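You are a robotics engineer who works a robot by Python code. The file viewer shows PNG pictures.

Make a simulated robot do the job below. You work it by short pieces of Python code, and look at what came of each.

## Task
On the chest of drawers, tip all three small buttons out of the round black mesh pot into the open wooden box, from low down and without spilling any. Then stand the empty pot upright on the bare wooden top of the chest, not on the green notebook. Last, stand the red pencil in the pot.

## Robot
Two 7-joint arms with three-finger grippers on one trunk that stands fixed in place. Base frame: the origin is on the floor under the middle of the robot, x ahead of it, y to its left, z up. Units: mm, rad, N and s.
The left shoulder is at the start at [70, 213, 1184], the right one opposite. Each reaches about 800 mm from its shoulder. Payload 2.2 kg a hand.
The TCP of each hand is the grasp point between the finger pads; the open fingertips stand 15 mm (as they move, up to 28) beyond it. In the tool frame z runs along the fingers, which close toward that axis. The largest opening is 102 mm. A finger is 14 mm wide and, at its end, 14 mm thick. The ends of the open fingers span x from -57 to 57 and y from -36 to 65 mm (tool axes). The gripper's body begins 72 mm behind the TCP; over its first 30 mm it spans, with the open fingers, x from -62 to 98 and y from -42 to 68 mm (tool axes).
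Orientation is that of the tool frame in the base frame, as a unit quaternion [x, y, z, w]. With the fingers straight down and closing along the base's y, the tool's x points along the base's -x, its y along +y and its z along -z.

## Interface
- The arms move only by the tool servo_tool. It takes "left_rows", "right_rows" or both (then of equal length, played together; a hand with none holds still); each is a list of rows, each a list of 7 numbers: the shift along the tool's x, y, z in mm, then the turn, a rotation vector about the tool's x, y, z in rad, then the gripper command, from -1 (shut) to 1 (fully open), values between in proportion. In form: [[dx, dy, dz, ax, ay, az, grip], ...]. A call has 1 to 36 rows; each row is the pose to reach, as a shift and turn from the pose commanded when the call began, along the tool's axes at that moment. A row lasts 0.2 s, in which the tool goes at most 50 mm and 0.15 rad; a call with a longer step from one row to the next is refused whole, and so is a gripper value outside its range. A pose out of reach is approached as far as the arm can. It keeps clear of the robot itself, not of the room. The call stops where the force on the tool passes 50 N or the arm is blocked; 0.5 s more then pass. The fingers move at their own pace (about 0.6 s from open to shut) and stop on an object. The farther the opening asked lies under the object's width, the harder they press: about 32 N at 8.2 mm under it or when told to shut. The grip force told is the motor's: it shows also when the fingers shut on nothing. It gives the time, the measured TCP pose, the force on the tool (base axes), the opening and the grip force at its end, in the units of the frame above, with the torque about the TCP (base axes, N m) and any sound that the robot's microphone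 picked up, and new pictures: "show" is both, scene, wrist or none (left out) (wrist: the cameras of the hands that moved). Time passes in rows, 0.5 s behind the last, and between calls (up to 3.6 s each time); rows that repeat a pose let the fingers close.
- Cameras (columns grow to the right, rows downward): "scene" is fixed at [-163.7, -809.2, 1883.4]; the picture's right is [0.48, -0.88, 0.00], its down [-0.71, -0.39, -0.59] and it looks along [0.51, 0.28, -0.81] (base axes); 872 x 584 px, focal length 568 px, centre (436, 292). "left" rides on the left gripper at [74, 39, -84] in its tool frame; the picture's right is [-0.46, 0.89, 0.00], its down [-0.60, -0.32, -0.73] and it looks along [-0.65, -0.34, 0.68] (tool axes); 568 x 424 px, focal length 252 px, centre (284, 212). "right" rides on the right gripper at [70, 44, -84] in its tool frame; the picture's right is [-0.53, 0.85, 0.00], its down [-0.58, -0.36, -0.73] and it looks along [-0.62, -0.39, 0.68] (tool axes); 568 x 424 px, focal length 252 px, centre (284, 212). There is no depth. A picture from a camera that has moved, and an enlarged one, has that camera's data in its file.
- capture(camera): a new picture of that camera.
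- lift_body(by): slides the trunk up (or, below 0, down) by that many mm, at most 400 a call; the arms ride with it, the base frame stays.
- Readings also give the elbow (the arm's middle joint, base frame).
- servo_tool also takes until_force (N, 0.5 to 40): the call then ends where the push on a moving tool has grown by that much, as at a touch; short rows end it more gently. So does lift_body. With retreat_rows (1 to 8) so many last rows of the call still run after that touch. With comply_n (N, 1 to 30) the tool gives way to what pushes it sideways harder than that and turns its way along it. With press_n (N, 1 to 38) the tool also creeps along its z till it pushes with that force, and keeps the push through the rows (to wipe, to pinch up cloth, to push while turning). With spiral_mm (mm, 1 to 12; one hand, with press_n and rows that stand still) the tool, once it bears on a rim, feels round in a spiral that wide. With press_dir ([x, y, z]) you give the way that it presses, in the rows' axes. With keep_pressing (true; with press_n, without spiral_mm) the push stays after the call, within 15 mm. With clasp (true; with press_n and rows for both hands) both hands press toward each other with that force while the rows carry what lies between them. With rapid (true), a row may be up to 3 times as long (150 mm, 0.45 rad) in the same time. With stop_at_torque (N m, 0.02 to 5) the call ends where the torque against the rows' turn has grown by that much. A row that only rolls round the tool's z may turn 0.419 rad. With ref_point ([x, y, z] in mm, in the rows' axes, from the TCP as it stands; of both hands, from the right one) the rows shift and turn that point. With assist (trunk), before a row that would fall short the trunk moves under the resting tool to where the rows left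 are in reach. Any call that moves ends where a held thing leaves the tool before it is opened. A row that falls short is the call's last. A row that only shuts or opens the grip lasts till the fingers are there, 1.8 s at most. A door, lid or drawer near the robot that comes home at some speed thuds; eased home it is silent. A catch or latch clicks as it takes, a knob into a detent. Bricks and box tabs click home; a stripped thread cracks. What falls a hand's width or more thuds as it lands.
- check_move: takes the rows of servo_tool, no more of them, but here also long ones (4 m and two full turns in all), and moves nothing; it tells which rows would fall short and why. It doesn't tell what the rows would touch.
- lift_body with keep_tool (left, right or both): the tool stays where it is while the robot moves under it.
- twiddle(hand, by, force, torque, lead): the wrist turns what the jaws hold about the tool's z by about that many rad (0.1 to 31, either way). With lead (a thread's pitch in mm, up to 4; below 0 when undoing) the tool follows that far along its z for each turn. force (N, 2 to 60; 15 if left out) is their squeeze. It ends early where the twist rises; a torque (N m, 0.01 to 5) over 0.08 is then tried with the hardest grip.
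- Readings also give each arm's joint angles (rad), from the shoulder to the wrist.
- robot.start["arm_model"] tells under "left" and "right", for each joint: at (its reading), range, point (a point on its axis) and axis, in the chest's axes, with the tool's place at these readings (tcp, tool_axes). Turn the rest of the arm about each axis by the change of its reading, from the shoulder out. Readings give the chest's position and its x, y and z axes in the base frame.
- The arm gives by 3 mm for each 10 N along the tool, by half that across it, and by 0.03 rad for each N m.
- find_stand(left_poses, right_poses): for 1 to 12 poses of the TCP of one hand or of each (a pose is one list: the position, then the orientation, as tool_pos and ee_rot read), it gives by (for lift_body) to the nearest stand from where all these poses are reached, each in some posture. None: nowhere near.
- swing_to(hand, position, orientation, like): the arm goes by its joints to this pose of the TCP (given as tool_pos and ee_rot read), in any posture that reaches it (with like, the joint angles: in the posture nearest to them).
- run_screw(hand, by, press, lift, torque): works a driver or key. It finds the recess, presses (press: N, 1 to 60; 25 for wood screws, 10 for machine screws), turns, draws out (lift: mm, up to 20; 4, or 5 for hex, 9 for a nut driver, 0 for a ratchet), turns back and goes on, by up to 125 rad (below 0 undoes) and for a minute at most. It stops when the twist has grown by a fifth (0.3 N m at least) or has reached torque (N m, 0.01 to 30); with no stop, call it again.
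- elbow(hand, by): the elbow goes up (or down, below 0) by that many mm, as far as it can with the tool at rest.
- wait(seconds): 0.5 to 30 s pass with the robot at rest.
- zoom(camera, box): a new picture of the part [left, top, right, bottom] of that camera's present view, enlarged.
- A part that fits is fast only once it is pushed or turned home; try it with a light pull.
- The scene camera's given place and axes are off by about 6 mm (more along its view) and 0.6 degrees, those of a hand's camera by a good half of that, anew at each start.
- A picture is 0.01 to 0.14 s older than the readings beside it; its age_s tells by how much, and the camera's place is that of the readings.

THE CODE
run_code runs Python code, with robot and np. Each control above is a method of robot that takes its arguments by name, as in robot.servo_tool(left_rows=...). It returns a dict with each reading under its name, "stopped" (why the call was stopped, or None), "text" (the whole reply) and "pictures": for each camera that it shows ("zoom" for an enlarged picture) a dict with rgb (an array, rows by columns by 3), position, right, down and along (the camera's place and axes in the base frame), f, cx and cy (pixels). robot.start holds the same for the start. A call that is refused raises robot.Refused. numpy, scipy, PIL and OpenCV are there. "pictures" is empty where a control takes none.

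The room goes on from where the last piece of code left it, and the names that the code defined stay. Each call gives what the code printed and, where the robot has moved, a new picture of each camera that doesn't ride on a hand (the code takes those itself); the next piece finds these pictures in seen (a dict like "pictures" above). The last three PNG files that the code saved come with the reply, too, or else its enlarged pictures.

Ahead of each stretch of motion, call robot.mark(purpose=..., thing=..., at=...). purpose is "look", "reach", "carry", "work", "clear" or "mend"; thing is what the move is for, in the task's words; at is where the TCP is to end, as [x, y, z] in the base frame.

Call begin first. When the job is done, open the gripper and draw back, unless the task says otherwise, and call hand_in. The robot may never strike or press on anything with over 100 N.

Request:
begin()

```text
The code runs in /workdir/runs/start0.
clock: 0.0
left_tool_pos: [406.9, -77.0, 1308.2]
left_ee_rot: [0.0, 1.0, 0.001, 0.0]
left_wrist_force: [-0.1, -0.8, 0.3]
left_ft_torque: [0.0, 0.04, -0.04]
left_width: 99.9
left_grasp_force: 0.1
left_joint angles: [2.337, -0.166, -1.52, 0.791, -0.932, 2.011, -2.016]
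left_elbow: [279.3, 136.4, 1387.7]
right_tool_pos: [254.0, -325.7, 1336.4]
right_ee_rot: [0.0, 1.0, 0.0, 0.0]
right_wrist_force: [-0.3, 0.4, 0.2]
right_ft_torque: [0.0, 0.0, 0.0]
right_width: 99.3
right_grasp_force: 0.1
right_joint angles: [0.302, 2.393, 0.393, 1.705, -0.567, 2.011, -2.721]
right_elbow: [26.8, -410.8, 1408.4]
trunk travel left (down, up): [-721.0, 219.0]
chest position: [0.7, 0.3, 1183.4]
chest axes: [[1.0, 0.0004, 0.0], [-0.0004, 1.0, 0.0], [0.0, 0.0, 1.0]]
at 0 s; pictures: scene
```

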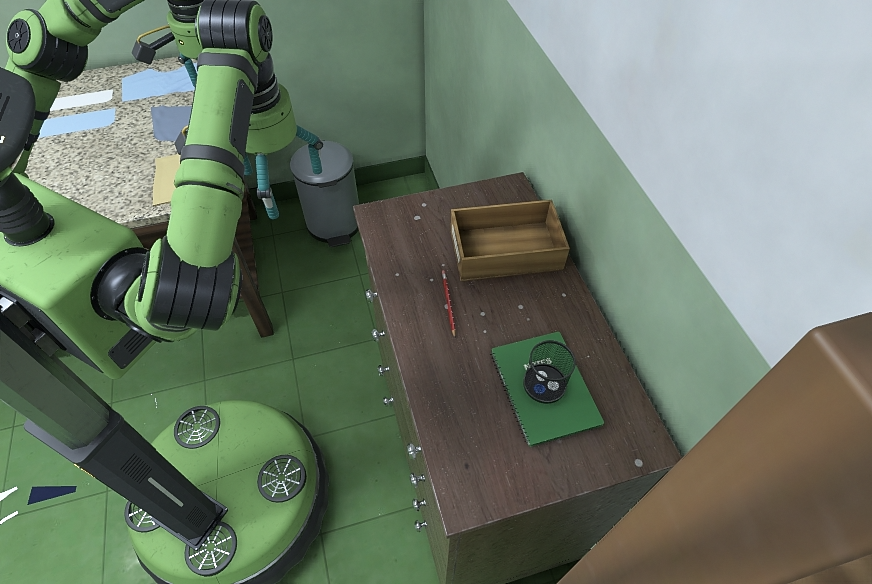

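```python
import numpy as np, json
from PIL import Image
print({k:v for k,v in robot.start.items() if k not in('pictures','text')})
def save(p,name): Image.fromarray(p['rgb']).save(name)
z=robot.zoom(camera='scene',box=[470,310,630,450]); print(z['text']); print({k:v for k,v in z['pictures']['zoom'].items() if k!='rgb'})
save(z['pictures']['zoom'],'z1.png'); Z1=z['pictures']['zoom']
r=robot.capture(camera='right'); R0=r['pictures']['right']; save(R0,'r0.png')
r=robot.capture(camera='left'); L0=r['pictures']['left']; save(L0,'l0.png')
print({k:v for k,v in R0.items() if k!='rgb'});print({k:v for k,v in L0.items() if k!='rgb'})
```

```text
{'stopped': None, 'clock': 0.0, 'left_tool_pos': [406.9, -77.0, 1308.2], 'left_ee_rot': [0.0, 1.0, 0.001, 0.0], 'left_wrist_force': [-0.1, -0.8, 0.3], 'left_ft_torque': [0.0, 0.04, -0.04], 'left_width': 99.9, 'left_grasp_force': 0.1, 'left_joint angles': [2.337, -0.166, -1.52, 0.791, -0.932, 2.011, -2.016], 'left_elbow': [279.3, 136.4, 1387.7], 'right_tool_pos': [254.0, -325.7, 1336.4], 'right_ee_rot': [0.0, 1.0, 0.0, 0.0], 'right_wrist_force': [-0.3, 0.4, 0.2], 'right_ft_torque': [0.0, 0.0, 0.0], 'right_width': 99.3, 'right_grasp_force': 0.1, 'right_joint angles': [0.302, 2.393, 0.393, 1.705, -0.567, 2.011, -2.721], 'right_elbow': [26.8, -410.8, 1408.4], 'trunk travel left (down, up)': [-721.0, 219.0], 'chest position': [0.7, 0.3, 1183.4], 'chest axes': [[1.0, 0.0004, 0.0], [-0.0004, 1.0, 0.0], [0.0, 0.0, 1.0]], 'arm_model': {'left': {'at': [2.33647, -0.16546, -1.51983, 0.79011, -0.93148, 2.00992, -2.0162], 'range': [[-1.15192, 2.96706], [-0.40143, 2.56563], [-2.56563, 2.56563], [0.03491, 2.51327], [-2.86234, 2.86234], [-2.00713, 2.00713], [-3.00197, 3.00197]], 'point': [[70.0, 146.2, 0.0], [70.0, 213.3, 0.0], [134.3, 198.4, 61.8], [280.1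, 135.3, 203.9], [332.5, 79.2, 257.4], [406.6, -75.3, 338.1], [406.6, -75.3, 283.1]], 'axis': [[0.0, -1.0, 0.0], [-0.693, 0.0, 0.721], [-0.7111, 0.1647, -0.6835], [0.686, -0.0502, -0.7259], [-0.3911, 0.8157, -0.4261], [0.9016, 0.4325, 0.0003], [-0.0007, 0.0008, 1.0]], 'slides': [False, False, False, False, False, False, False], 'tcp': [406.7, -75.4, 124.6], 'tool_axes': [[-1.0, -0.0018, -0.0007], [-0.0018, 1.0, -0.0008], [0.0007, -0.0008, -1.0]]}, 'right': {'at': [0.30194, 2.39354, 0.39322, 1.70466, -0.56706, 2.00992, -2.72167], 'range': [[-1.15192, 2.96706], [-0.40143, 2.56563], [-2.56563, 2.56563], [0.03491, 2.51327], [-2.86234, 2.86234], [-2.00713, 2.00713], [-3.00197, 3.00197]], 'point': [[70.0, -146.2, 0.0], [70.0, -213.3, 0.0], [50.3, -274.8, 63.3], [27.4, -410.4, 226.1], [97.9, -395.8, 285.9], [254.3, -325.9, 366.5], [254.3, -325.9, 311.5]], 'axis': [[0.0, -1.0, 0.0], [-0.9548, 0.0, -0.2974], [-0.218, -0.6803, 0.6998], [-0.5528, 0.677, 0.4859], [0.8262, 0.3692, 0.4254], [-0.4079, 0.913, -0.0002], [0.0003, -0.0001, -1.0]], 'slides': [False, False, False, False, False, False, False], 'tcp': [254.3, -325.9, 153.0], 'tool_axes': [[-1.0, -0.0003, -0.0003], [-0.0003, 1.0, -0.0001], [0.0003, -0.0001, -1.0]]}}}
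4.17 times; it has an f, cx and cy of its own
{'position': array([-163.7, -809.2, 1883.4]), 'right': array([ 0.483 , -0.8756,  0.    ]), 'down': array([-0.7092, -0.3912, -0.5865]), 'along': array([ 0.5136,  0.2833, -0.8099]), 'f': 2369.9, 'cx': -39.5, 'cy': -75.1, 'age_s': 0.112}
{'position': array([ 185.2, -281. , 1422. ]), 'right': array([ 0.5329,  0.8462, -0.0018]), 'down': array([ 0.5787, -0.3629,  0.7304]), 'along': array([ 0.6174, -0.3901, -0.6831]), 'f': 252.4, 'cx': 284.0, 'cy': 212.0, 'age_s': 0.132}
{'position': array([ 333. ,  -36.7, 1392. ]), 'right': array([ 4.620e-01,  8.869e-01, -7.000e-04]), 'down': array([ 0.6057, -0.3149,  0.7307]), 'along': array([ 0.6479, -0.338 , -0.6827]), 'f': 252.4, 'cx': 284.0, 'cy': 212.0, 'age_s': 0.127}
at 0 s; pictures: z1.png, r0.png, l0.png
```

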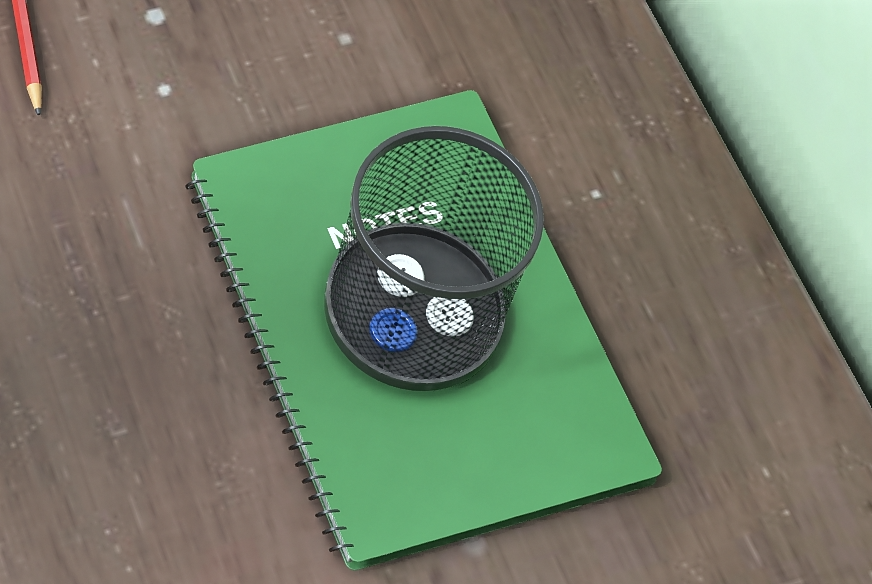

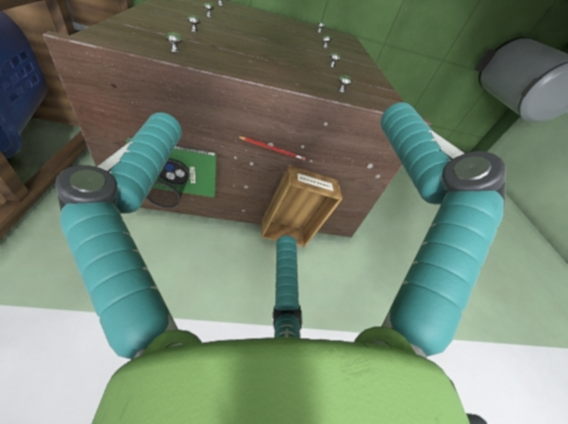

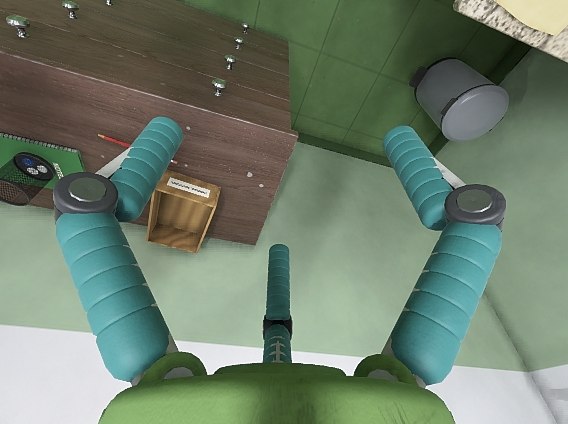

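```python
S0=robot.start['pictures']['scene']
print({k:v for k,v in S0.items() if k!='rgb'})
Z2=robot.zoom(camera='scene',box=[420,180,660,340])['pictures']['zoom']; save(Z2,'z2.png')
ZR=robot.zoom(camera='right',box=[220,120,380,250])['pictures']['zoom']; save(ZR,'zr.png')
ZL=robot.zoom(camera='left',box=[90,110,310,270])['pictures']['zoom']; save(ZL,'zl.png')
for Z in (Z2,ZR,ZL): print(Z['rgb'].shape,Z['f'],Z['cx'],Z['cy'])
```

```text
{'position': array([-163.7, -809.2, 1883.4]), 'right': array([ 0.483 , -0.8756,  0.    ]), 'down': array([-0.7092, -0.3912, -0.5865]), 'along': array([ 0.5136,  0.2833, -0.8099]), 'f': 568.1, 'cx': 436.0, 'cy': 292.0, 'age_s': 0.112}
(584, 872, 3) 2064.2 58.1 408.3
(424, 568, 3) 823.3 231.8 300.1
(424, 568, 3) 651.7 500.9 268.8
at 0 s; pictures: z2.png, zr.png, zl.png
```

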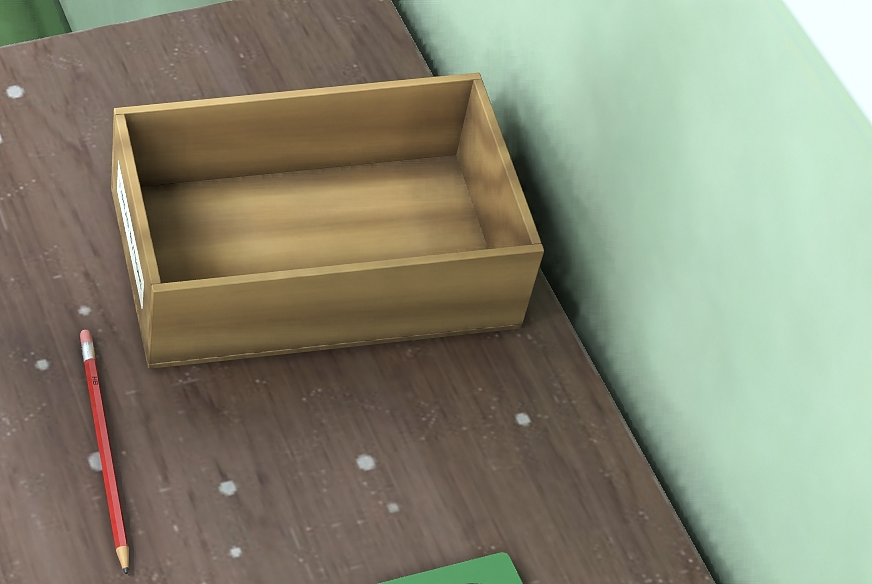

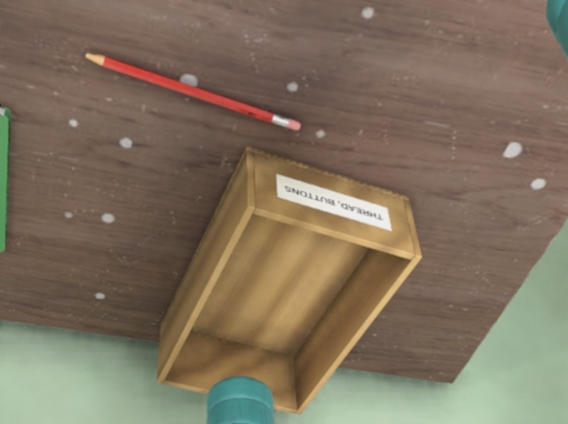

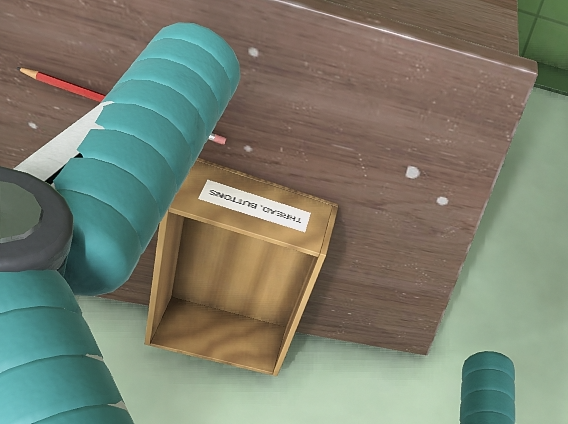

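```python
def ray(P,u,v):
    d=np.array(P['along'])+np.array(P['right'])*(u-P['cx'])/P['f']+np.array(P['down'])*(v-P['cy'])/P['f']
    return np.array(P['position'],float),d/np.linalg.norm(d)
def tri(*obs):
    A=np.zeros((3,3));b=np.zeros(3);rs=[ray(*o) for o in obs]
    for o,d in rs:
        M=np.eye(3)-np.outer(d,d);A+=M;b+=M@o
    x=np.linalg.solve(A,b)
    return x.round(1),[round(float(np.linalg.norm(np.cross(x-o,d))),1) for o,d in rs]
def onz(P,u,v,z):
    o,d=ray(P,u,v);return (o+d*(z-o[2])/d[2]).round(1)
def proj(P,x):
    d=np.array(x,float)-P['position'];w=d@P['along']
    return np.stack([P['cx']+P['f']*(d@P['right'])/w,P['cy']+P['f']*(d@P['down'])/w],-1)
print('tip',tri((Z2,126,573),(ZR,85,56),(ZL,19,70)))
print('eraser',tri((Z2,85,331),(ZR,300,127),(ZL,226,141)))
print('box near-right top',tri((Z2,153,285),(ZR,253,208)))
print('box near-left top',tri((Z2,114,109),(ZR,421,257),(ZL,327,254)))
print('box far-left top',tri((Z2,480,73),(ZR,301,413),(ZL,277,376)))
print('box far-right top',tri((Z2,543,248),(ZR,157,381),(ZL,144,344)))
print('box near right bot',tri((Z2,148,367),(ZR,247,147)))
print('spot',tri((Z2,14,92),(ZR,513,150),(ZL,412,172)))
print('spot',tri((Z2,84,311),(ZR,320,133),(ZL,248,148)))
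print('spot',tri((Z2,366,462),(ZR,108,218)))
print('spot',tri((Z2,228,488),(ZR,126,143)))
print('spot',tri((Z2,523,419),(ZR,100,296)))
print('spot',tri((Z2,236,552),(ZR,73,123),(ZL,33,126)))
ZR2=robot.zoom(camera='right',box=[130,130,230,220])['pictures']['zoom']; save(ZR2,'zr2.png')
ZL2=robot.zoom(camera='left',box=[0,120,110,220])['pictures']['zoom']; save(ZL2,'zl2.png')
```

```text
tip (array([ 398.7, -546.4,  873.9]), [4.6, 1.2, 4.7])
eraser (array([ 539.3, -441.8,  874.2]), [2.6, 1.3, 3.4])
box near-right top (array([ 538.6, -485.9,  943.4]), [0.8, 0.8])
box near-left top (array([ 656.4, -398.5,  943.5]), [2.9, 0.6, 3.5])
box far-left top (array([ 798.2, -587.1,  942.1]), [2.6, 2.3, 4.3])
box far-right top (array([ 676.9, -676.2,  944.1]), [1.8, 1.9, 3.5])
box near right bot (array([ 534.5, -487.8,  869.7]), [1.0, 1.0])
spot (array([ 664.3, -307.2,  877.5]), [20.7, 12.9, 8.0])
spot (array([ 556.5, -432.1,  869.6]), [2.8, 1.4, 4.0])
spot (array([ 535.9, -633.7,  867.4]), [1.0, 1.0])
spot (array([ 479.3, -570. ,  868. ]), [1.2, 1.2])
spot (array([ 611.6, -704. ,  866.9]), [1.3, 1.3])
spot (array([ 442.7, -594.4,  869.9]), [3.3, 1.2, 4.4])
at 0 s; pictures: zr2.png, zl2.png
```

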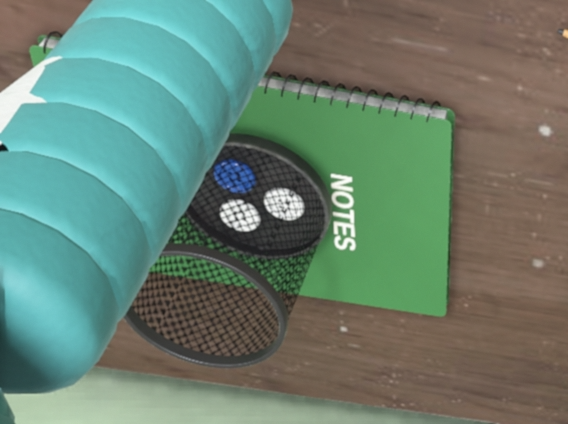

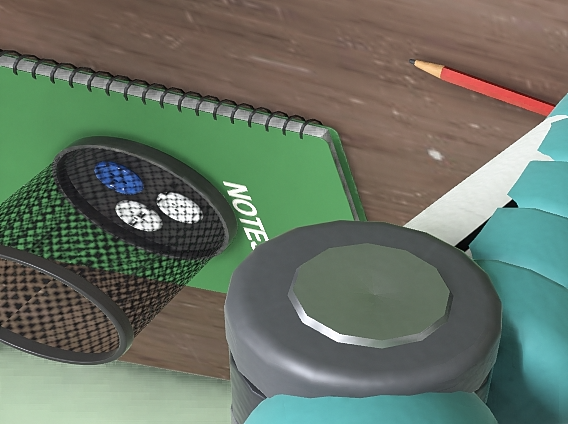

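```python
from scipy.optimize import least_squares
from scipy.spatial.transform import Rotation as Rot, Slerp
print('blue',tri((Z1,393,329),(ZR2,234,175),(ZL2,119,177)))
print('w1',tri((Z1,401,275),(ZR2,284,204),(ZL2,179,207)))
print('w2',tri((Z1,450,315),(ZR2,240,216),(ZL2,138,217)))
print('nb',tri((Z1,475,90),(ZR2,446,316)),tri((Z1,194,160),(ZR2,453,111),(ZL2,335,127)))
def fitcirc(obs,x0):
    def res(p):
        r=[]
        for P,pts in obs:
            for u,v in pts:
                o,d=ray(P,u,v);x=o+d*(p[2]-o[2])/d[2]
                r.append(np.hypot(*(x[:2]-p[:2]))-p[3])
        return r
    s=least_squares(res,x0);return s.x.round(1),np.round(s.fun,1)
rimS=[(352,200),(435,127),(544,222),(460,297),(375,150),(515,161),(520,274),(380,264)]
rimR=[(287,322),(228,366),(180,246),(140,335),(255,272),(270,353)]
rimL=[(133,336),(95,364),(20,253),(90,283),(30,351)]
print(fitcirc([(Z1,rimS),(ZR2,rimR),(ZL2,rimL)],[380,-750,970,40]))
print(fitcirc([(Z1,rimS),(ZR2,rimR)],[380,-750,970,40]))
for u,v in [(354,206),(524,172),(682,459),(447,535)]: print('chest',onz(S0,u,v,868))
for u,v in [(194,160),(475,90),(662,473),(352,563)]: print('nb',onz(Z1,u,v,877))
for u,v in [(326,298),(420,390),(507,325)]: print('potbase',onz(Z1,u,v,878))
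Z3=robot.zoom(camera='scene',box=[560,260,872,584])['pictures']['zoom']; save(Z3,'z3.png')
Z4=robot.zoom(camera='scene',box=[120,0,360,240])['pictures']['zoom']; save(Z4,'z4.png')
Z5=robot.zoom(camera='right',box=[0,0,200,300])['pictures']['zoom']; save(Z5,'z5.png')
```

```text
blue (array([ 365.3, -747.9,  888.5]), [3.0, 1.0, 4.0])
w1 (array([ 393.2, -740.2,  888.6]), [3.3, 0.5, 3.7])
w2 (array([ 385.6, -768.3,  888.9]), [3.9, 0.6, 4.4])
nb (array([ 510.3, -731.3,  878.2]), [1.4, 1.4]) (array([ 406. , -625.5,  874.1]), [0.8, 2.2, 1.4])
(array([ 380.6, -751.6,  979.8,   42.6]), array([-0.1, -3.2, -2.4,  1.5, -2. , -4.6, -0.6,  1.4,  0.7, -1.3, -0.1,
       -1.4,  2.2, -1.4,  3.8,  5.6, -4. ,  2.1,  3.7]))
(array([ 379.6, -751.4,  978.4,   42. ]), array([-0.3, -1. , -1. ,  0.8, -0.9, -2.2, -0.4,  0.4,  1.5,  1.7, -1.5,
        0.9,  1.3,  0.7]))
chest [ 612.5 -148.9  868. ]
chest [ 929.  -468.3  868. ]
chest [  367.9 -1027.2   868. ]
chest [  46.5 -714.4  868. ]
nb [ 405.3 -625.8  877. ]
nb [ 509.5 -731.2  877. ]
nb [ 360.6 -879.8  877. ]
nb [ 254.8 -774.5  877. ]
potbase [ 367.2 -712.6  878. ]
potbase [ 345.  -769.2  878. ]
potbase [ 395.2 -792.2  878. ]
at 0 s; pictures: z3.png, z4.png, z5.png
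```

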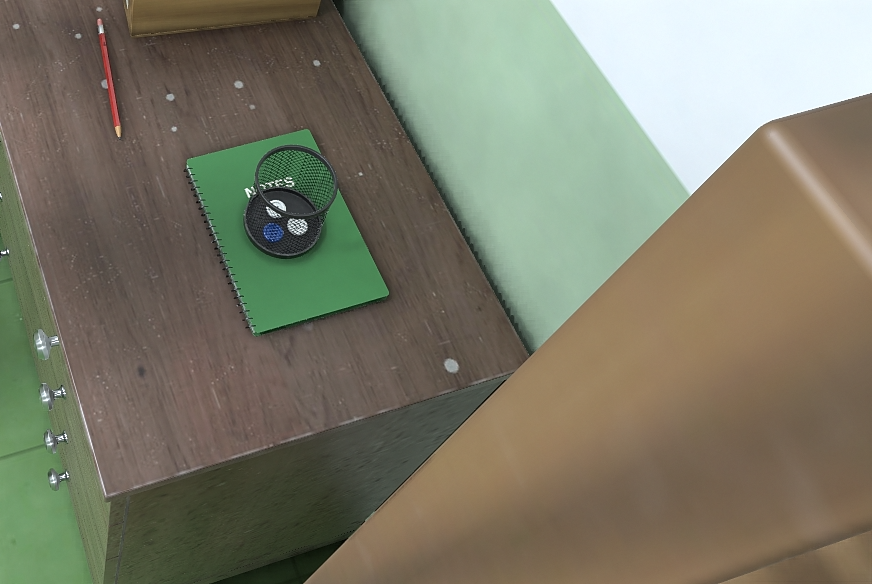

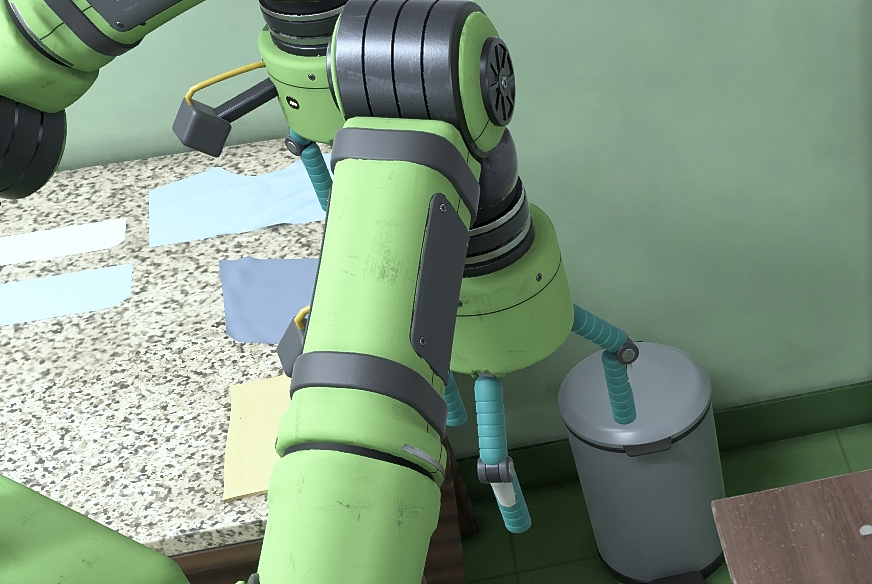

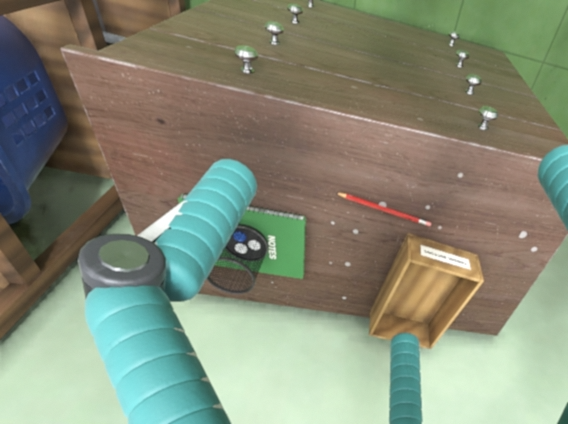

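```python
D=np.deg2rad
def Rz(a): return Rot.from_euler('z',a,degrees=True).as_matrix()
def tool_R(h,p,rho,side=1):
    # heading h, pitch p below level, roll rho about tool z; at rho=0 the camera (tool azimuth 30) is on the left (side=1)
    z=np.array([np.cos(D(h))*np.cos(D(p)),np.sin(D(h))*np.cos(D(p)),-np.sin(D(p))])
    m=side*np.array([-np.sin(D(h)),np.cos(D(h)),0])
    M=np.column_stack([m,np.cross(z,m),z])
    return M@Rz(-30)@Rz(rho)
def q(R): return Rot.from_matrix(R).as_quat()
state=dict(robot.start)
def cur(): return np.array(state['right_tool_pos'],float),Rot.from_quat(state['right_ee_rot']).as_matrix()
CMD=list(cur())
def rows_of(poses,base=None):
    p0,R0_=base or CMD
    rows=[];prev=np.zeros(3)
    for p,R,g in poses:
        rv=Rot.from_matrix(R0_.T@R).as_rotvec()
        n=np.linalg.norm(rv)
        if n>1e-6:
            alt=rv*(n-2*np.pi)/n
            if np.linalg.norm(alt-prev)<np.linalg.norm(rv-prev): rv=alt
        prev=rv
        rows.append([*map(float,R0_.T@(np.array(p)-p0)),*map(float,rv),float(g)])
    return rows
def G(w): return float(np.clip(w/102*2-1,-1,1))
POT=np.array([380,-751.5,979.])
def grasp_pose(c,h,side=1):
    return c+Rz(h)@np.array([-1,42*side,-8]),tool_R(h,45,0,side)
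BOXC=np.array([667.5,-537,943.])
for side in (1,-1):
    h=-60
    pg,Rg=grasp_pose(POT,h,side)
    c_t=Rg.T@(POT-pg);u_t=Rg.T@np.array([0,0,1.])
    def lip_pose(lip,R):
        u=R@u_t;d=np.array([0,0,-1.]);d=d-u*(d@u);d/=np.linalg.norm(d)
        return lip-42*d-R@c_t
    seq=[]
    if side==-1: seq.append((np.array([300,-500,1200.]),tool_R(-50,70,-90,-1),0))
    seq+=[(pg-Rg[:,2]*100,Rg,0),(pg,Rg,0),(pg+[0,0,100],Rg,0)]
    for hh,p,rho,zl in [(-45,30,90,990),(-40,20,125,945),(-40,10,150,935),(-40,0,155,945),(-40,-10,160,975)]:
        R=tool_R(hh,p,rho*side,side);u=R@u_t
        P=lip_pose(np.array([BOXC[0],BOXC[1],zl]),R);seq.append((P,R,0))
        print(side,hh,p,rho,'T',np.rad2deg(np.arccos(u[2])).round(),'az',np.rad2deg(np.arctan2(u[1],u[0])).round(),P.round())
    r=robot.check_move(right_rows=rows_of(seq));print(r['text']); print([k for k in r])
```

```text
1 -45 30 90 T 69.0 az -176.0 [ 705. -549. 1063.]
1 -40 20 125 T 98.0 az 176.0 [ 663. -562. 1021.]
1 -40 10 150 T 119.0 az 164.0 [ 634. -563.  997.]
1 -40 0 155 T 130.0 az 163.0 [ 623. -559. 1001.]
1 -40 -10 160 T 141.0 az 163.0 [ 613. -557. 1022.]
right hand would fall short: row 6, 7, 8 (row 6: joint 3, 5 at its end (1 is at the shoulder); short by 29.0 mm and 0.628 rad; another posture of the arm reaches the last pose; with assist the robot looks for a place from which the rows are in reach)
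['stopped', 'text', 'right hand would fall short', 'pictures']
-1 -45 30 90 T 69.0 az 86.0 [ 680. -574. 1063.]
-1 -40 20 125 T 98.0 az 104.0 [ 692. -528. 1021.]
-1 -40 10 150 T 119.0 az 116.0 [ 687. -500.  997.]
-1 -40 0 155 T 130.0 az 117.0 [ 682. -489. 1001.]
-1 -40 -10 160 T 141.0 az 117.0 [ 677. -480. 1022.]
right hand would fall short: row 1, 2, 3, 4, 5, 6, 7, 8, 9 (row 1: joint 6, 7 at its end (1 is at the shoulder); short by 204.0 mm and 2.531 rad; another posture of the arm reaches the last pose; with assist the robot looks for a place from which the rows are in reach)
['stopped', 'text', 'right hand would fall short', 'pictures']
at 0 s; pictures: scene
```

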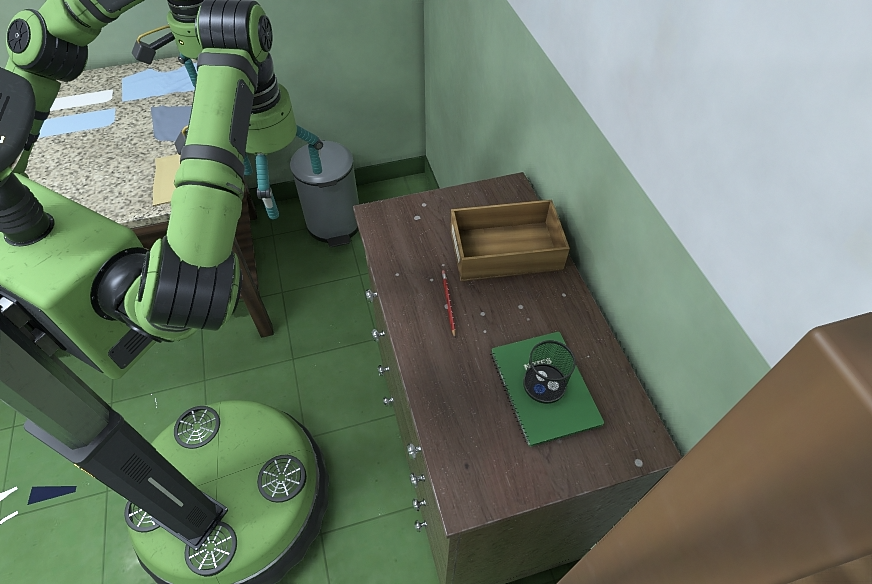

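```python
AM=robot.start['arm_model']['right']
q0=np.array(AM['at']);RG=np.array(AM['range']);PT=np.array(AM['point']);AX=np.array(AM['axis']);AX/=np.linalg.norm(AX,axis=1)[:,None]
CH=np.array(robot.start['chest position'])
def rod(a,t):
    K=np.array([[0,-a[2],a[1]],[a[2],0,-a[0]],[-a[1],a[0],0]]);return np.eye(3)+np.sin(t)*K+(1-np.cos(t))*K@K
def fk(qq,dz=0):
    R=np.eye(3);t=CH+[0,0,dz];pts=[];axs=[]
    for i in range(7):
        pts.append(R@PT[i]+t);axs.append(R@AX[i])
        Ri=rod(AX[i],qq[i]-q0[i]);t=t+R@(PT[i]-Ri@PT[i]);R=R@Ri
    return R@np.array(AM['tcp'])+t,R@np.array(AM['tool_axes']).T,np.array(pts),np.array(axs)
def ik(qq,p,R,dz=0,n=6,cent=0.0):
    qq=qq.copy();mid=RG.mean(1);half=(RG[:,1]-RG[:,0])/2
    for k in range(n):
        P,Rc,pts,axs=fk(qq,dz)
        e=np.r_[(p-P)/300,Rot.from_matrix(R@Rc.T).as_rotvec()]
        J=np.vstack([np.cross(axs,P-pts).T/300,axs.T])
        Jp=J.T@np.linalg.inv(J@J.T+1e-4*np.eye(6))
        s=(qq-mid)/half
        qq=np.clip(qq+Jp@e-cent*(np.eye(7)-Jp@J)@(s**3),RG[:,0],RG[:,1])
    P,Rc,pts,axs=fk(qq,dz)
    return qq,np.linalg.norm(p-P),np.linalg.norm(Rot.from_matrix(R@Rc.T).as_rotvec()),pts
def sim(seq,qq=None,dz=0,cent=0.01,pr=True):
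    qq=np.array(state['right_joint angles']) if qq is None else qq
    P,Rc,_,_=fk(qq,dz)
    for p,R,g in seq:
        rv=Rot.from_matrix(R@Rc.T).as_rotvec();n=int(max(np.linalg.norm(p-P)/15,np.linalg.norm(rv)/.05))+1
        for k in range(1,n+1):
            qq,e1,e2,pts=ik(qq,P+(p-P)*k/n,Rot.from_rotvec(rv*k/n).as_matrix()@Rc,dz,4,cent)
        P,Rc=p,R
        if pr: print(qq.round(2),round(e1,1),round(e2,2),'elbow',pts[3].round(),'wrist',pts[5].round())
    return qq
def mkseq(side,h,hp):
    pg,Rg=grasp_pose(POT,h,side)
    c_t=Rg.T@(POT-pg);u_t=Rg.T@np.array([0,0,1.])
    def lip_pose(lip,R):
        u=R@u_t;d=np.array([0,0,-1.]);d=d-u*(d@u);d/=np.linalg.norm(d)
        return lip-42*d-R@c_t
    seq=[]
    if side==-1: seq.append((np.array([300,-450,1200.]),tool_R(-50,70,-150,-1),0))
    seq+=[(pg-Rg[:,2]*100,Rg,0),(pg,Rg,0),(pg+[0,0,100],Rg,0)]
    for hh,p,rho,zl in [((h+hp)/2,30,90,990),(hp,20,125,945),(hp,10,150,935),(hp,0,155,945),(hp,-10,160,975)]:
        R=tool_R(hh,p,rho*side,side)
        seq.append((lip_pose(np.array([BOXC[0],BOXC[1],zl]),R),R,0))
    return seq
for side,h,hp in [(1,-60,-40),(1,-60,-55),(1,-60,-20),(-1,-60,-30)]:
    for dz in (0,-200):
        print(side,h,hp,dz);sim(mkseq(side,h,hp),dz=dz)
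    print(robot.check_move(right_rows=rows_of(mkseq(side,h,hp)))['text'])
```

```text
1 -60 -40 0
[ 0.81  1.88 -0.99  1.83 -2.17  1.06 -0.77] 0.0 0.0 elbow [  31. -507. 1243.] wrist [ 305. -538. 1193.]
[ 0.74  1.65 -1.02  1.44 -2.23  0.87 -0.88] 0.0 0.0 elbow [  83. -516. 1193.] wrist [ 340. -599. 1122.]
[ 0.84  1.68 -0.81  1.45 -2.13  1.12 -1.11] 0.0 0.0 elbow [  74. -515. 1207.] wrist [ 340. -599. 1222.]
[ 1.29  0.72 -0.95  0.86 -2.86  1.12  0.51] 3.4 0.02 elbow [ 308. -395. 1132.] wrist [ 585. -411. 1170.]
[ 1.1   1.04 -1.14  1.29 -2.86  0.92  1.45] 17.7 0.1 elbow [ 232. -460. 1115.] wrist [ 509. -433. 1094.]
[ 1.43  1.13 -1.87  1.45 -2.86  1.01  2.5 ] 64.0 0.35 elbow [ 222. -474. 1153.] wrist [ 470. -417. 1036.]
[ 1.8   0.93 -2.57  1.48 -2.86  1.19  3.  ] 55.1 0.36 elbow [ 263. -446. 1204.] wrist [ 464. -400. 1014.]
[ 1.8   0.96 -2.57  1.56 -2.86  1.36  3.  ] 83.6 0.5 elbow [ 258. -450. 1202.] wrist [ 449. -389. 1006.]
1 -60 -40 -200
[ 0.39  2.12 -0.26  1.57 -1.69  1.25 -1.14] 0.0 0.0 elbow [  39. -475. 1133.] wrist [ 305. -538. 1193.]
[ 0.15  1.97 -0.2   1.34 -1.77  1.07 -1.2 ] 0.0 0.0 elbow [  82. -494. 1097.] wrist [ 340. -599. 1122.]
[-0.04  2.12  0.04  1.07 -1.54  1.18 -1.42] 0.0 0.0 elbow [ 106. -469. 1141.] wrist [ 340. -599. 1222.]
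[-1.02  2.57  0.53  0.47 -1.44  0.93  0.36] 72.4 0.11 elbow [ 306. -365. 1099.] wrist [ 561. -465. 1155.]
[-0.69  2.37  0.35  1.26 -2.14  0.7   1.59] 0.0 0.0 elbow [ 233. -417. 1137.] wrist [ 509. -433. 1094.]
[-0.72  2.13  0.49  1.53 -2.69  0.9   2.3 ] 0.0 0.0 elbow [ 202. -462. 1096.] wrist [ 473. -428. 1034.]
[-0.74  2.08  0.47  1.63 -2.86  1.02  2.57] 22.9 0.13 elbow [ 196. -471. 1082.] wrist [ 459. -421. 1001.]
[-0.63  2.26  0.14  1.68 -2.86  1.14  3.  ] 49.0 0.24 elbow [ 209. -442. 1125.] wrist [ 450. -416.  984.]
right hand would fall short: row 6, 7, 8 (row 6: joint 3, 5 at its end (1 is at the shoulder); short by 29.0 mm and 0.628 rad; another posture of the arm reaches the last pose; with assist the robot looks for a place from which the rows are in reach)
1 -60 -55 0
[ 0.81  1.88 -0.99  1.83 -2.17  1.06 -0.77] 0.0 0.0 elbow [  31. -507. 1243.] wrist [ 305. -538. 1193.]
[ 0.74  1.65 -1.02  1.44 -2.23  0.87 -0.88] 0.0 0.0 elbow [  83. -516. 1193.] wrist [ 340. -599. 1122.]
[ 0.84  1.68 -0.81  1.45 -2.13  1.12 -1.11] 0.0 0.0 elbow [  74. -515. 1207.] wrist [ 340. -599. 1222.]
[ 1.38  0.65 -1.1   0.71 -2.86  1.16  0.64] 1.4 0.01 elbow [ 324. -376. 1148.] wrist [ 602. -401. 1170.]
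[ 1.34  0.93 -1.5   1.19 -2.86  1.19  1.69] 9.5 0.05 elbow [ 269. -438. 1139.] wrist [ 542. -396. 1094.]
[ 1.61  0.92 -2.17  1.34 -2.86  1.27  2.62] 16.8 0.08 elbow [ 273. -439. 1175.] wrist [ 508. -380. 1034.]
[ 1.72  0.78 -2.56  1.35 -2.86  1.38  3.  ] 14.9 0.07 elbow [ 298. -413. 1194.] wrist [ 496. -372. 1001.]
[ 1.71  0.77 -2.57  1.37 -2.86  1.53  3.  ] 32.7 0.22 elbow [ 300. -411. 1191.] wrist [ 490. -363.  991.]
1 -60 -55 -200
[ 0.39  2.12 -0.26  1.57 -1.69  1.25 -1.14] 0.0 0.0 elbow [  39. -475. 1133.] wrist [ 305. -538. 1193.]
[ 0.15  1.97 -0.2   1.34 -1.77  1.07 -1.2 ] 0.0 0.0 elbow [  82. -494. 1097.] wrist [ 340. -599. 1122.]
[-0.04  2.12  0.04  1.07 -1.54  1.18 -1.42] 0.0 0.0 elbow [ 106. -469. 1141.] wrist [ 340. -599. 1222.]
[-1.15  2.57  0.72  0.03 -1.36  1.06  0.09] 147.4 0.19 elbow [ 320. -361. 1071.] wrist [ 522. -524. 1176.]
[ 1.64 -0.17  1.28  1.16 -1.46 -0.66  3.  ] 0.0 0.18 elbow [ 371. -189. 1012.] wrist [ 542. -396. 1094.]
[ 1.74 -0.33  1.64  1.46 -0.98 -0.24  2.91] 0.0 0.0 elbow [ 362. -143. 1030.] wrist [ 508. -381. 1034.]
[ 1.48 -0.37  1.38  1.55 -0.53 -0.25  2.82] 0.0 0.0 elbow [ 361. -130.  962.] wrist [ 496. -372. 1001.]
[ 1.3  -0.35  1.19  1.59 -0.23 -0.22  2.8 ] 0.0 0.0 elbow [ 355. -134.  915.] wrist [ 490. -370.  985.]
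right hand would fall short: row 7, 8 (row 7: joint 3, 5 at its end (1 is at the shoulder); short by 6.0 mm and 0.157 rad; another posture of the arm reaches the last pose; with assist the robot looks for a place from which the rows are in reach)
1 -60 -20 0
[ 0.81  1.88 -0.99  1.83 -2.17  1.06 -0.77] 0.0 0.0 elbow [  31. -507. 1243.] wrist [ 305. -538. 1193.]
[ 0.74  1.65 -1.02  1.44 -2.23  0.87 -0.88] 0.0 0.0 elbow [  83. -516. 1193.] wrist [ 340. -599. 1122.]
[ 0.84  1.68 -0.81  1.45 -2.13  1.12 -1.11] 0.0 0.0 elbow [  74. -515. 1207.] wrist [ 340. -599. 1222.]
[ 1.18  0.78 -0.78  0.99 -2.82  1.04  0.32] 0.0 0.0 elbow [ 290. -411. 1116.] wrist [ 564. -427. 1170.]
[ 0.77  1.03 -0.59  1.23 -2.64  0.55  0.75] 0.0 0.0 elbow [ 206. -463. 1079.] wrist [ 483. -494. 1094.]
[ 0.4   0.87 -0.11  1.3  -2.86  0.38  1.11] 1.4 0.02 elbow [ 175. -441. 1013.] wrist [ 447. -501. 1034.]
[ 0.32  0.68  0.15  1.3  -2.86  0.2   0.91] 0.0 0.0 elbow [ 171. -406.  972.] wrist [ 433. -500. 1001.]
[ 0.3   0.62  0.22  1.28 -2.79  0.    0.85] 0.0 0.0 elbow [ 169. -394.  961.] wrist [ 426. -502.  985.]
1 -60 -20 -200
[ 0.39  2.12 -0.26  1.57 -1.69  1.25 -1.14] 0.0 0.0 elbow [  39. -475. 1133.] wrist [ 305. -538. 1193.]
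[ 0.15  1.97 -0.2   1.34 -1.77  1.07 -1.2 ] 0.0 0.0 elbow [  82. -494. 1097.] wrist [ 340. -599. 1122.]
[-0.04  2.12  0.04  1.07 -1.54  1.18 -1.42] 0.0 0.0 elbow [ 106. -469. 1141.] wrist [ 340. -599. 1222.]
[-0.91  2.57  0.44  0.64 -1.32  0.77  0.24] 25.9 0.04 elbow [ 292. -367. 1122.] wrist [ 556. -447. 1164.]
[-0.63  2.28  0.25  1.2  -1.79  0.26  1.08] 0.0 0.0 elbow [ 212. -437. 1131.] wrist [ 483. -494. 1094.]
[-0.81  1.89  0.73  1.42 -2.64  0.43  1.88] 0.0 0.0 elbow [ 168. -493. 1047.] wrist [ 447. -501. 1034.]
[-1.13  1.77  1.1   1.52 -2.86  0.48  2.25] 25.1 0.26 elbow [ 152. -504. 1008.] wrist [ 432. -497. 1001.]
[-1.15  1.73  1.2   1.6  -2.86  0.54  2.65] 26.8 0.64 elbow [ 143. -506. 1004.] wrist [ 422. -485. 1017.]
every row is in reach
-1 -60 -30 0
[ 0.57  2.43 -0.29  2.11 -1.05  1.37 -0.52] 0.0 0.0 elbow [ -26. -416. 1387.] wrist [ 253. -394. 1401.]
[ 0.96  2.07 -1.24  1.82 -2.1   0.86  2.24] 0.0 0.0 elbow [ -24. -490. 1261.] wrist [ 232. -580. 1193.]
[ 0.93  1.82 -1.34  1.43 -2.11  0.67  2.16] 0.0 0.0 elbow [  38. -512. 1217.] wrist [ 268. -641. 1122.]
[ 0.97  1.88 -1.08  1.45 -1.96  0.92  1.91] 0.0 0.0 elbow [  22. -508. 1234.] wrist [ 268. -641. 1222.]
[ 1.3   0.92 -1.1   1.05 -2.7   1.05  0.52] 0.0 0.0 elbow [ 271. -437. 1141.] wrist [ 549. -443. 1170.]
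[ 1.24  1.04 -1.36  1.27 -2.86  0.76  0.24] 5.4 0.04 elbow [ 241. -458. 1131.] wrist [ 516. -424. 1094.]
[ 1.57  0.99 -2.08  1.41 -2.86  0.92  0.51] 61.6 0.36 elbow [ 258. -450. 1169.] wrist [ 494. -381. 1035.]
[ 1.8   0.73 -2.57  1.42 -2.86  1.13  0.95] 29.6 0.43 elbow [ 305. -403. 1212.] wrist [ 503. -341. 1024.]
[ 1.78  0.66 -2.57  1.43 -2.86  1.33  0.96] 30.8 0.51 elbow [ 317. -387. 1212.] wrist [ 506. -311. 1020.]
-1 -60 -30 -200
[ 0.28  2.57  0.12  1.34 -0.87  1.86 -0.83] 1.7 0.01 elbow [  27. -374. 1236.] wrist [ 253. -396. 1400.]
[ 0.57  2.31 -0.63  1.57 -1.48  1.03  1.81] 0.0 0.0 elbow [ -12. -448. 1156.] wrist [ 232. -580. 1193.]
[ 0.44  2.08 -0.63  1.34 -1.58  0.91  1.77] 0.0 0.0 elbow [  36. -484. 1114.] wrist [ 268. -641. 1122.]
[ 0.24  2.14 -0.3   1.07 -1.42  1.11  1.54] 0.0 0.0 elbow [  60. -471. 1141.] wrist [ 268. -641. 1222.]
[-0.85  2.56  0.4   0.72 -1.41  0.8   0.35] 0.0 0.0 elbow [ 281. -370. 1134.] wrist [ 549. -443. 1170.]
[-0.68  2.48  0.21  1.24 -2.06  0.46  0.4 ] 0.0 0.0 elbow [ 244. -394. 1153.] wrist [ 516. -424. 1094.]
[-0.7   2.41  0.26  1.49 -2.69  0.7   0.51] 0.0 0.0 elbow [ 240. -409. 1140.] wrist [ 498. -392. 1034.]
[-0.74  2.38  0.27  1.58 -2.86  0.9   0.63] 18.7 0.11 elbow [ 242. -416. 1129.] wrist [ 488. -380. 1000.]
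[-0.73  2.57  0.02  1.62 -2.86  1.07  0.92] 52.5 0.23 elbow [ 261. -377. 1153.] wrist [ 480. -380.  979.]
right hand would fall short: row 7, 8, 9 (row 7: joint 1, 2 at its end (1 is at the shoulder); short by 10.0 mm and 0.122 rad; another posture of the arm reaches the last pose; with assist the robot looks for a place from which the rows are in reach)
at 0 s; pictures: scene
```

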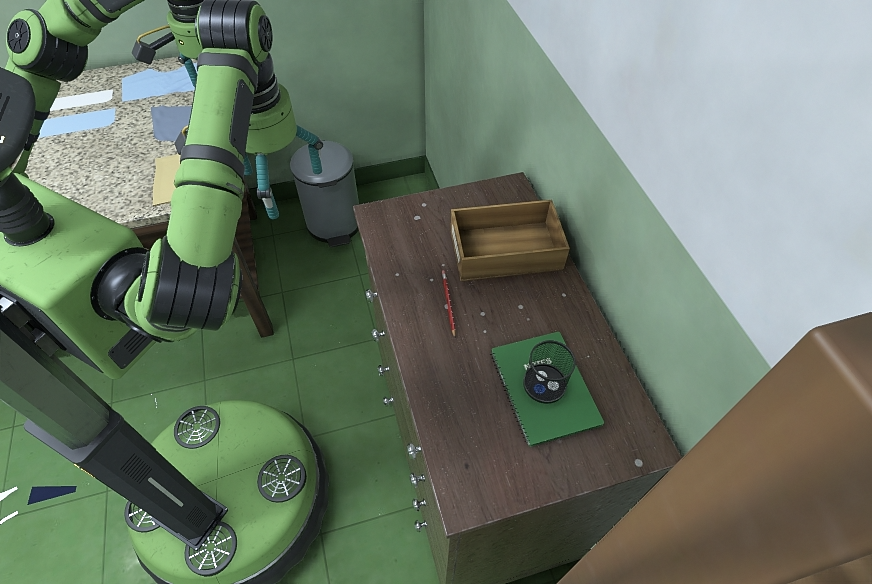

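```python
for side,h,hp in [(1,-60,-30),(1,-50,-20),(1,-50,-10),(1,-50,0),(1,-50,10),(-1,-60,-15),(-1,-60,-5),(-1,-60,5)]:
    print(side,h,hp)
    for c in (0,0.03): sim(mkseq(side,h,hp)[2 if side==-1 else 1:],qq=sim(mkseq(side,h,hp)[:2 if side==-1 else 1],cent=c,pr=False),cent=c);print()
    print(robot.check_move(right_rows=rows_of(mkseq(side,h,hp)))['text'])
```

```text
0.13  0.63] 0.0 0.0 elbow [ 175. -470. 1060.] wrist [ 444. -540. 1034.]
[ 0.45  1.05 -0.45  1.14 -2.01 -0.14  0.6 ] 0.0 0.0 elbow [ 164. -469. 1051.] wrist [ 430. -542. 1001.]
[ 0.47  1.08 -0.55  1.11 -1.95 -0.39  0.7 ] 0.0 0.0 elbow [ 162. -472. 1055.] wrist [ 423. -545.  985.]

every row is in reach
1 -50 0
[ 0.93  1.72 -1.25  1.47 -2.13  0.71 -1.07] 0.0 0.0 elbow [  62. -515. 1201.] wrist [ 314. -608. 1122.]
[ 1.04  1.76 -1.03  1.49 -2.    0.99 -1.31] 0.0 0.0 elbow [  51. -514. 1212.] wrist [ 314. -608. 1222.]
[ 1.17  0.91 -0.86  1.07 -2.51  0.86  0.09] 0.0 0.0 elbow [ 264. -438. 1123.] wrist [ 539. -458. 1170.]
[ 0.87  1.01 -0.59  0.94 -1.5   0.49 -0.51] 0.0 0.0 elbow [ 218. -461. 1089.] wrist [ 480. -559. 1094.]
[ 0.61  0.94 -0.26  0.91 -1.12  0.42 -0.62] 0.0 0.0 elbow [ 199. -453. 1050.] wrist [ 448. -578. 1034.]
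[ 0.52  0.81  0.03  0.88 -0.94  0.5  -0.92] 0.0 0.0 elbow [ 199. -433. 1019.] wrist [ 434. -583. 1001.]
[ 0.53  0.72  0.22  0.83 -0.83  0.62 -1.09] 0.0 0.0 elbow [ 206. -418. 1006.] wrist [ 428. -587.  985.]

[ 0.83  1.72 -1.16  1.47 -2.13  0.7  -1.05] 0.0 0.0 elbow [  64. -515. 1205.] wrist [ 314. -608. 1122.]
[ 0.86  1.78 -0.9   1.49 -1.97  0.94 -1.29] 0.0 0.0 elbow [  51. -513. 1223.] wrist [ 314. -608. 1222.]
[ 1.17  0.91 -0.84  1.07 -2.52  0.86  0.08] 0.0 0.0 elbow [ 264. -438. 1121.] wrist [ 539. -458. 1170.]
[ 0.9   1.04 -0.68  0.94 -1.43  0.46 -0.52] 0.0 0.0 elbow [ 217. -464. 1096.] wrist [ 480. -559. 1094.]
[ 0.63  0.98 -0.36  0.91 -0.99  0.39 -0.67] 0.0 0.0 elbow [ 197. -458. 1057.] wrist [ 448. -578. 1034.]
[ 0.52  0.85 -0.04  0.88 -0.82  0.48 -0.97] 0.0 0.0 elbow [ 196. -438. 1024.] wrist [ 434. -583. 1001.]
[ 0.52  0.76  0.15  0.83 -0.72  0.6  -1.13] 0.0 0.0 elbow [ 203. -423. 1010.] wrist [ 428. -587.  985.]

every row is in reach
1 -50 10
[ 0.93  1.72 -1.25  1.47 -2.13  0.71 -1.07] 0.0 0.0 elbow [  62. -515. 1201.] wrist [ 314. -608. 1122.]
[ 1.04  1.76 -1.03  1.49 -2.    0.99 -1.31] 0.0 0.0 elbow [  51. -514. 1212.] wrist [ 314. -608. 1222.]
[ 1.17  0.94 -0.86  1.07 -2.39  0.81 -0.04] 0.0 0.0 elbow [ 258. -444. 1124.] wrist [ 533. -469. 1170.]
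[ 0.99  0.9  -0.46  0.63 -1.29  0.77 -1.  ] 0.0 0.0 elbow [ 251. -441. 1097.] wrist [ 487. -592. 1094.]
[ 0.92  0.84 -0.25  0.43 -1.04  0.83 -1.01] 0.0 0.0 elbow [ 252. -433. 1081.] wrist [ 459. -616. 1034.]
[ 0.99  0.79 -0.1   0.19 -0.9   0.97 -1.24] 2.7 0.0 elbow [ 266. -425. 1090.] wrist [ 445. -621. 1001.]
[ 1.21  0.77 -0.05  0.03 -0.83  1.21 -1.42] 94.6 0.23 elbow [ 284. -422. 1133.] wrist [ 465. -617. 1044.]

[ 0.83  1.72 -1.16  1.47 -2.13  0.7  -1.05] 0.0 0.0 elbow [  64. -515. 1205.] wrist [ 314. -608. 1122.]
[ 0.86  1.78 -0.9   1.49 -1.97  0.94 -1.29] 0.0 0.0 elbow [  51. -513. 1223.] wrist [ 314. -608. 1222.]
[ 1.15  0.93 -0.82  1.07 -2.41  0.81 -0.05] 0.0 0.0 elbow [ 258. -442. 1121.] wrist [ 533. -469. 1170.]
[ 1.01  0.91 -0.52  0.63 -1.24  0.75 -1.01] 0.0 0.0 elbow [ 249. -443. 1100.] wrist [ 487. -592. 1094.]
[ 0.93  0.86 -0.34  0.43 -0.94  0.81 -1.02] 0.0 0.0 elbow [ 251. -435. 1083.] wrist [ 459. -616. 1034.]
[ 0.88  0.82 -0.18  0.36 -0.78  0.9  -1.17] 5.3 0.01 elbow [ 250. -430. 1071.] wrist [ 444. -619. 1002.]
[ 0.82  0.8  -0.06  0.38 -0.65  0.97 -1.21] 13.1 0.02 elbow [ 245. -429. 1061.] wrist [ 436. -620.  989.]

right hand would fall short: row 7, 8 (row 7: the arm is stretched; short by 4.0 mm and 0.052 rad; the last pose is in reach with the trunk moved by -50.0 mm; with assist the robot looks for a place from which the rows are in reach)
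-1 -60 -15
[ 0.34  1.89 -0.99  1.43 -2.04  0.51  2.33] 0.0 0.0 elbow [  62. -507. 1256.] wrist [ 268. -641. 1122.]
[ 0.36  2.05 -0.86  1.45 -1.71  0.63  2.02] 0.0 0.0 elbow [  46. -491. 1302.] wrist [ 268. -641. 1222.]
[-1.01  2.53  0.08  1.07 -1.96  0.34  1.19] 0.0 0.0 elbow [ 297. -384. 1290.] wrist [ 538. -460. 1170.]
[-1.15  2.06  0.84  1.31 -2.86  0.34  0.77] 83.8 0.24 elbow [ 224. -470. 1231.] wrist [ 495. -469. 1160.]
[-1.15  2.04  0.79  1.5  -2.86  0.6   0.86] 63.5 0.73 elbow [ 219. -473. 1227.] wrist [ 478. -427. 1131.]
[-1.15  2.57 -0.26  1.59 -2.86  1.31  1.73] 187.0 0.7 elbow [ 309. -384. 1259.] wrist [ 401. -458. 1005.]
[-1.15  2.57 -0.29  1.59 -2.86  1.56  1.68] 201.4 0.67 elbow [ 309. -384. 1259.] wrist [ 395. -463. 1005.]

[ 1.05  1.81 -1.42  1.43 -2.12  0.7   2.14] 0.0 0.0 elbow [  35. -513. 1209.] wrist [ 268. -641. 1122.]
[ 1.07  1.87 -1.13  1.45 -1.98  0.95  1.89] 0.0 0.0 elbow [  21. -509. 1225.] wrist [ 268. -641. 1222.]
[ 1.33  0.97 -1.17  1.07 -2.57  0.92  0.43] 0.0 0.0 elbow [ 259. -448. 1148.] wrist [ 538. -460. 1170.]
[ 1.18  1.13 -1.29  1.28 -2.7   0.44 -0.04] 0.0 0.0 elbow [ 215. -474. 1132.] wrist [ 492. -467. 1094.]
[ 0.46  0.84 -0.26  1.41 -2.86  0.46 -0.8 ] 15.9 0.17 elbow [ 187. -432. 1010.] wrist [ 466. -439. 1035.]
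[ 0.36  0.5   0.16  1.42 -2.86  0.29 -1.52] 0.6 0.01 elbow [ 189. -361.  947.] wrist [ 454. -432. 1001.]
[ 0.33  0.44  0.21  1.42 -2.79  0.1  -1.75] 0.0 0.0 elbow [ 186. -346.  937.] wrist [ 449. -427.  985.]

every row is in reach
-1 -60 -5
[ 0.34  1.89 -0.99  1.43 -2.04  0.51  2.33] 0.0 0.0 elbow [  62. -507. 1256.] wrist [ 268. -641. 1122.]
[ 0.36  2.05 -0.86  1.45 -1.71  0.63  2.02] 0.0 0.0 elbow [  46. -491. 1302.] wrist [ 268. -641. 1222.]
[-1.    2.55 -0.01  1.07 -2.01  0.21  1.26] 0.0 0.0 elbow [ 298. -381. 1294.] wrist [ 532. -471. 1170.]
[-1.15  1.91  1.06  1.33 -2.86  0.12  0.46] 166.0 0.29 elbow [ 190. -489. 1221.] wrist [ 469. -502. 1205.]
[ 2.97  2.05 -2.57  1.65 -2.86  0.25 -0.67] 277.2 0.49 elbow [  72. -487. 1055.] wrist [ 327. -563. 1144.]
[ 2.97  2.31 -2.57  1.61 -2.86  0.18 -1.15] 237.1 0.39 elbow [  61. -447.  992.] wrist [ 310. -563. 1050.]
[ 2.97  2.41 -2.57  1.59 -2.86  0.03 -1.36] 220.0 0.36 elbow [  57. -426.  968.] wrist [ 302. -555. 1010.]

[ 1.05  1.81 -1.42  1.43 -2.12  0.7   2.14] 0.0 0.0 elbow [  35. -513. 1209.] wrist [ 268. -641. 1122.]
[ 1.07  1.87 -1.13  1.45 -1.98  0.95  1.89] 0.0 0.0 elbow [  21. -509. 1225.] wrist [ 268. -641. 1222.]
[ 1.3   0.99 -1.14  1.07 -2.5   0.85  0.31] 0.0 0.0 elbow [ 253. -452. 1146.] wrist [ 532. -471. 1170.]
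[ 1.22  1.17 -1.36  1.22 -2.2   0.23 -0.56] 0.0 0.0 elbow [ 207. -480. 1140.] wrist [ 482. -498. 1094.]
[ 0.54  1.06 -0.55  1.36 -2.86  0.2  -0.7 ] 0.0 0.0 elbow [ 174. -469. 1058.] wrist [ 453. -477. 1034.]
[ 0.32  0.85 -0.16  1.37 -2.83  0.08 -1.11] 0.0 0.0 elbow [ 161. -437. 1000.] wrist [ 439. -471. 1001.]
[ 0.27  0.75 -0.03  1.37 -2.74 -0.07 -1.41] 0.0 0.0 elbow [ 158. -417.  977.] wrist [ 434. -467.  985.]

every row is in reach
-1 -60 5
[ 0.34  1.89 -0.99  1.43 -2.04  0.51  2.33] 0.0 0.0 elbow [  62. -507. 1256.] wrist [ 268. -641. 1122.]
[ 0.36  2.05 -0.86  1.45 -1.71  0.63  2.02] 0.0 0.0 elbow [  46. -491. 1302.] wrist [ 268. -641. 1222.]
[-1.    2.55 -0.05  1.06 -2.18  0.1   1.39] 0.0 0.0 elbow [ 296. -383. 1293.] wrist [ 526. -483. 1170.]
[-1.15  1.96  0.91  1.18 -2.63 -0.16  0.13] 125.4 0.2 elbow [ 202. -483. 1223.] wrist [ 474. -531. 1177.]
[-1.15  2.14  0.32  1.26 -1.32 -0.63 -1.3 ] 37.3 0.06 elbow [ 236. -463. 1227.] wrist [ 453. -515. 1058.]
[-1.15  2.19  0.2   1.28 -1.15 -0.95 -1.45] 65.5 0.11 elbow [ 247. -455. 1231.] wrist [ 445. -512. 1042.]
[-1.15  2.25  0.11  1.29 -1.04 -1.22 -1.54] 78.8 0.14 elbow [ 258. -446. 1235.] wrist [ 443. -508. 1035.]

[ 1.05  1.81 -1.42  1.43 -2.12  0.7   2.14] 0.0 0.0 elbow [  35. -513. 1209.] wrist [ 268. -641. 1122.]
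[ 1.07  1.87 -1.13  1.45 -1.98  0.95  1.89] 0.0 0.0 elbow [  21. -509. 1225.] wrist [ 268. -641. 1222.]
[ 1.28  1.01 -1.1   1.06 -2.41  0.79  0.18] 0.0 0.0 elbow [ 249. -455. 1144.] wrist [ 526. -483. 1170.]
[ 1.06  1.15 -1.08  1.1  -1.19  0.32 -1.74] 0.0 0.0 elbow [ 205. -477. 1122.] wrist [ 479. -531. 1094.]
[ 0.52  1.07 -0.49  1.25 -1.12  0.19 -2.47] 0.0 0.0 elbow [ 170. -472. 1061.] wrist [ 445. -515. 1034.]
[ 0.32  0.8   0.01  1.26 -1.13  0.33 -2.9 ] 0.0 0.0 elbow [ 164. -429.  993.] wrist [ 431. -512. 1001.]
[ 0.36  0.49  0.42  1.26 -1.33  0.6  -3.  ] 0.1 0.16 elbow [ 188. -364.  948.] wrist [ 425. -508.  985.]

every row is in reach
at 0 s; pictures: scene
```

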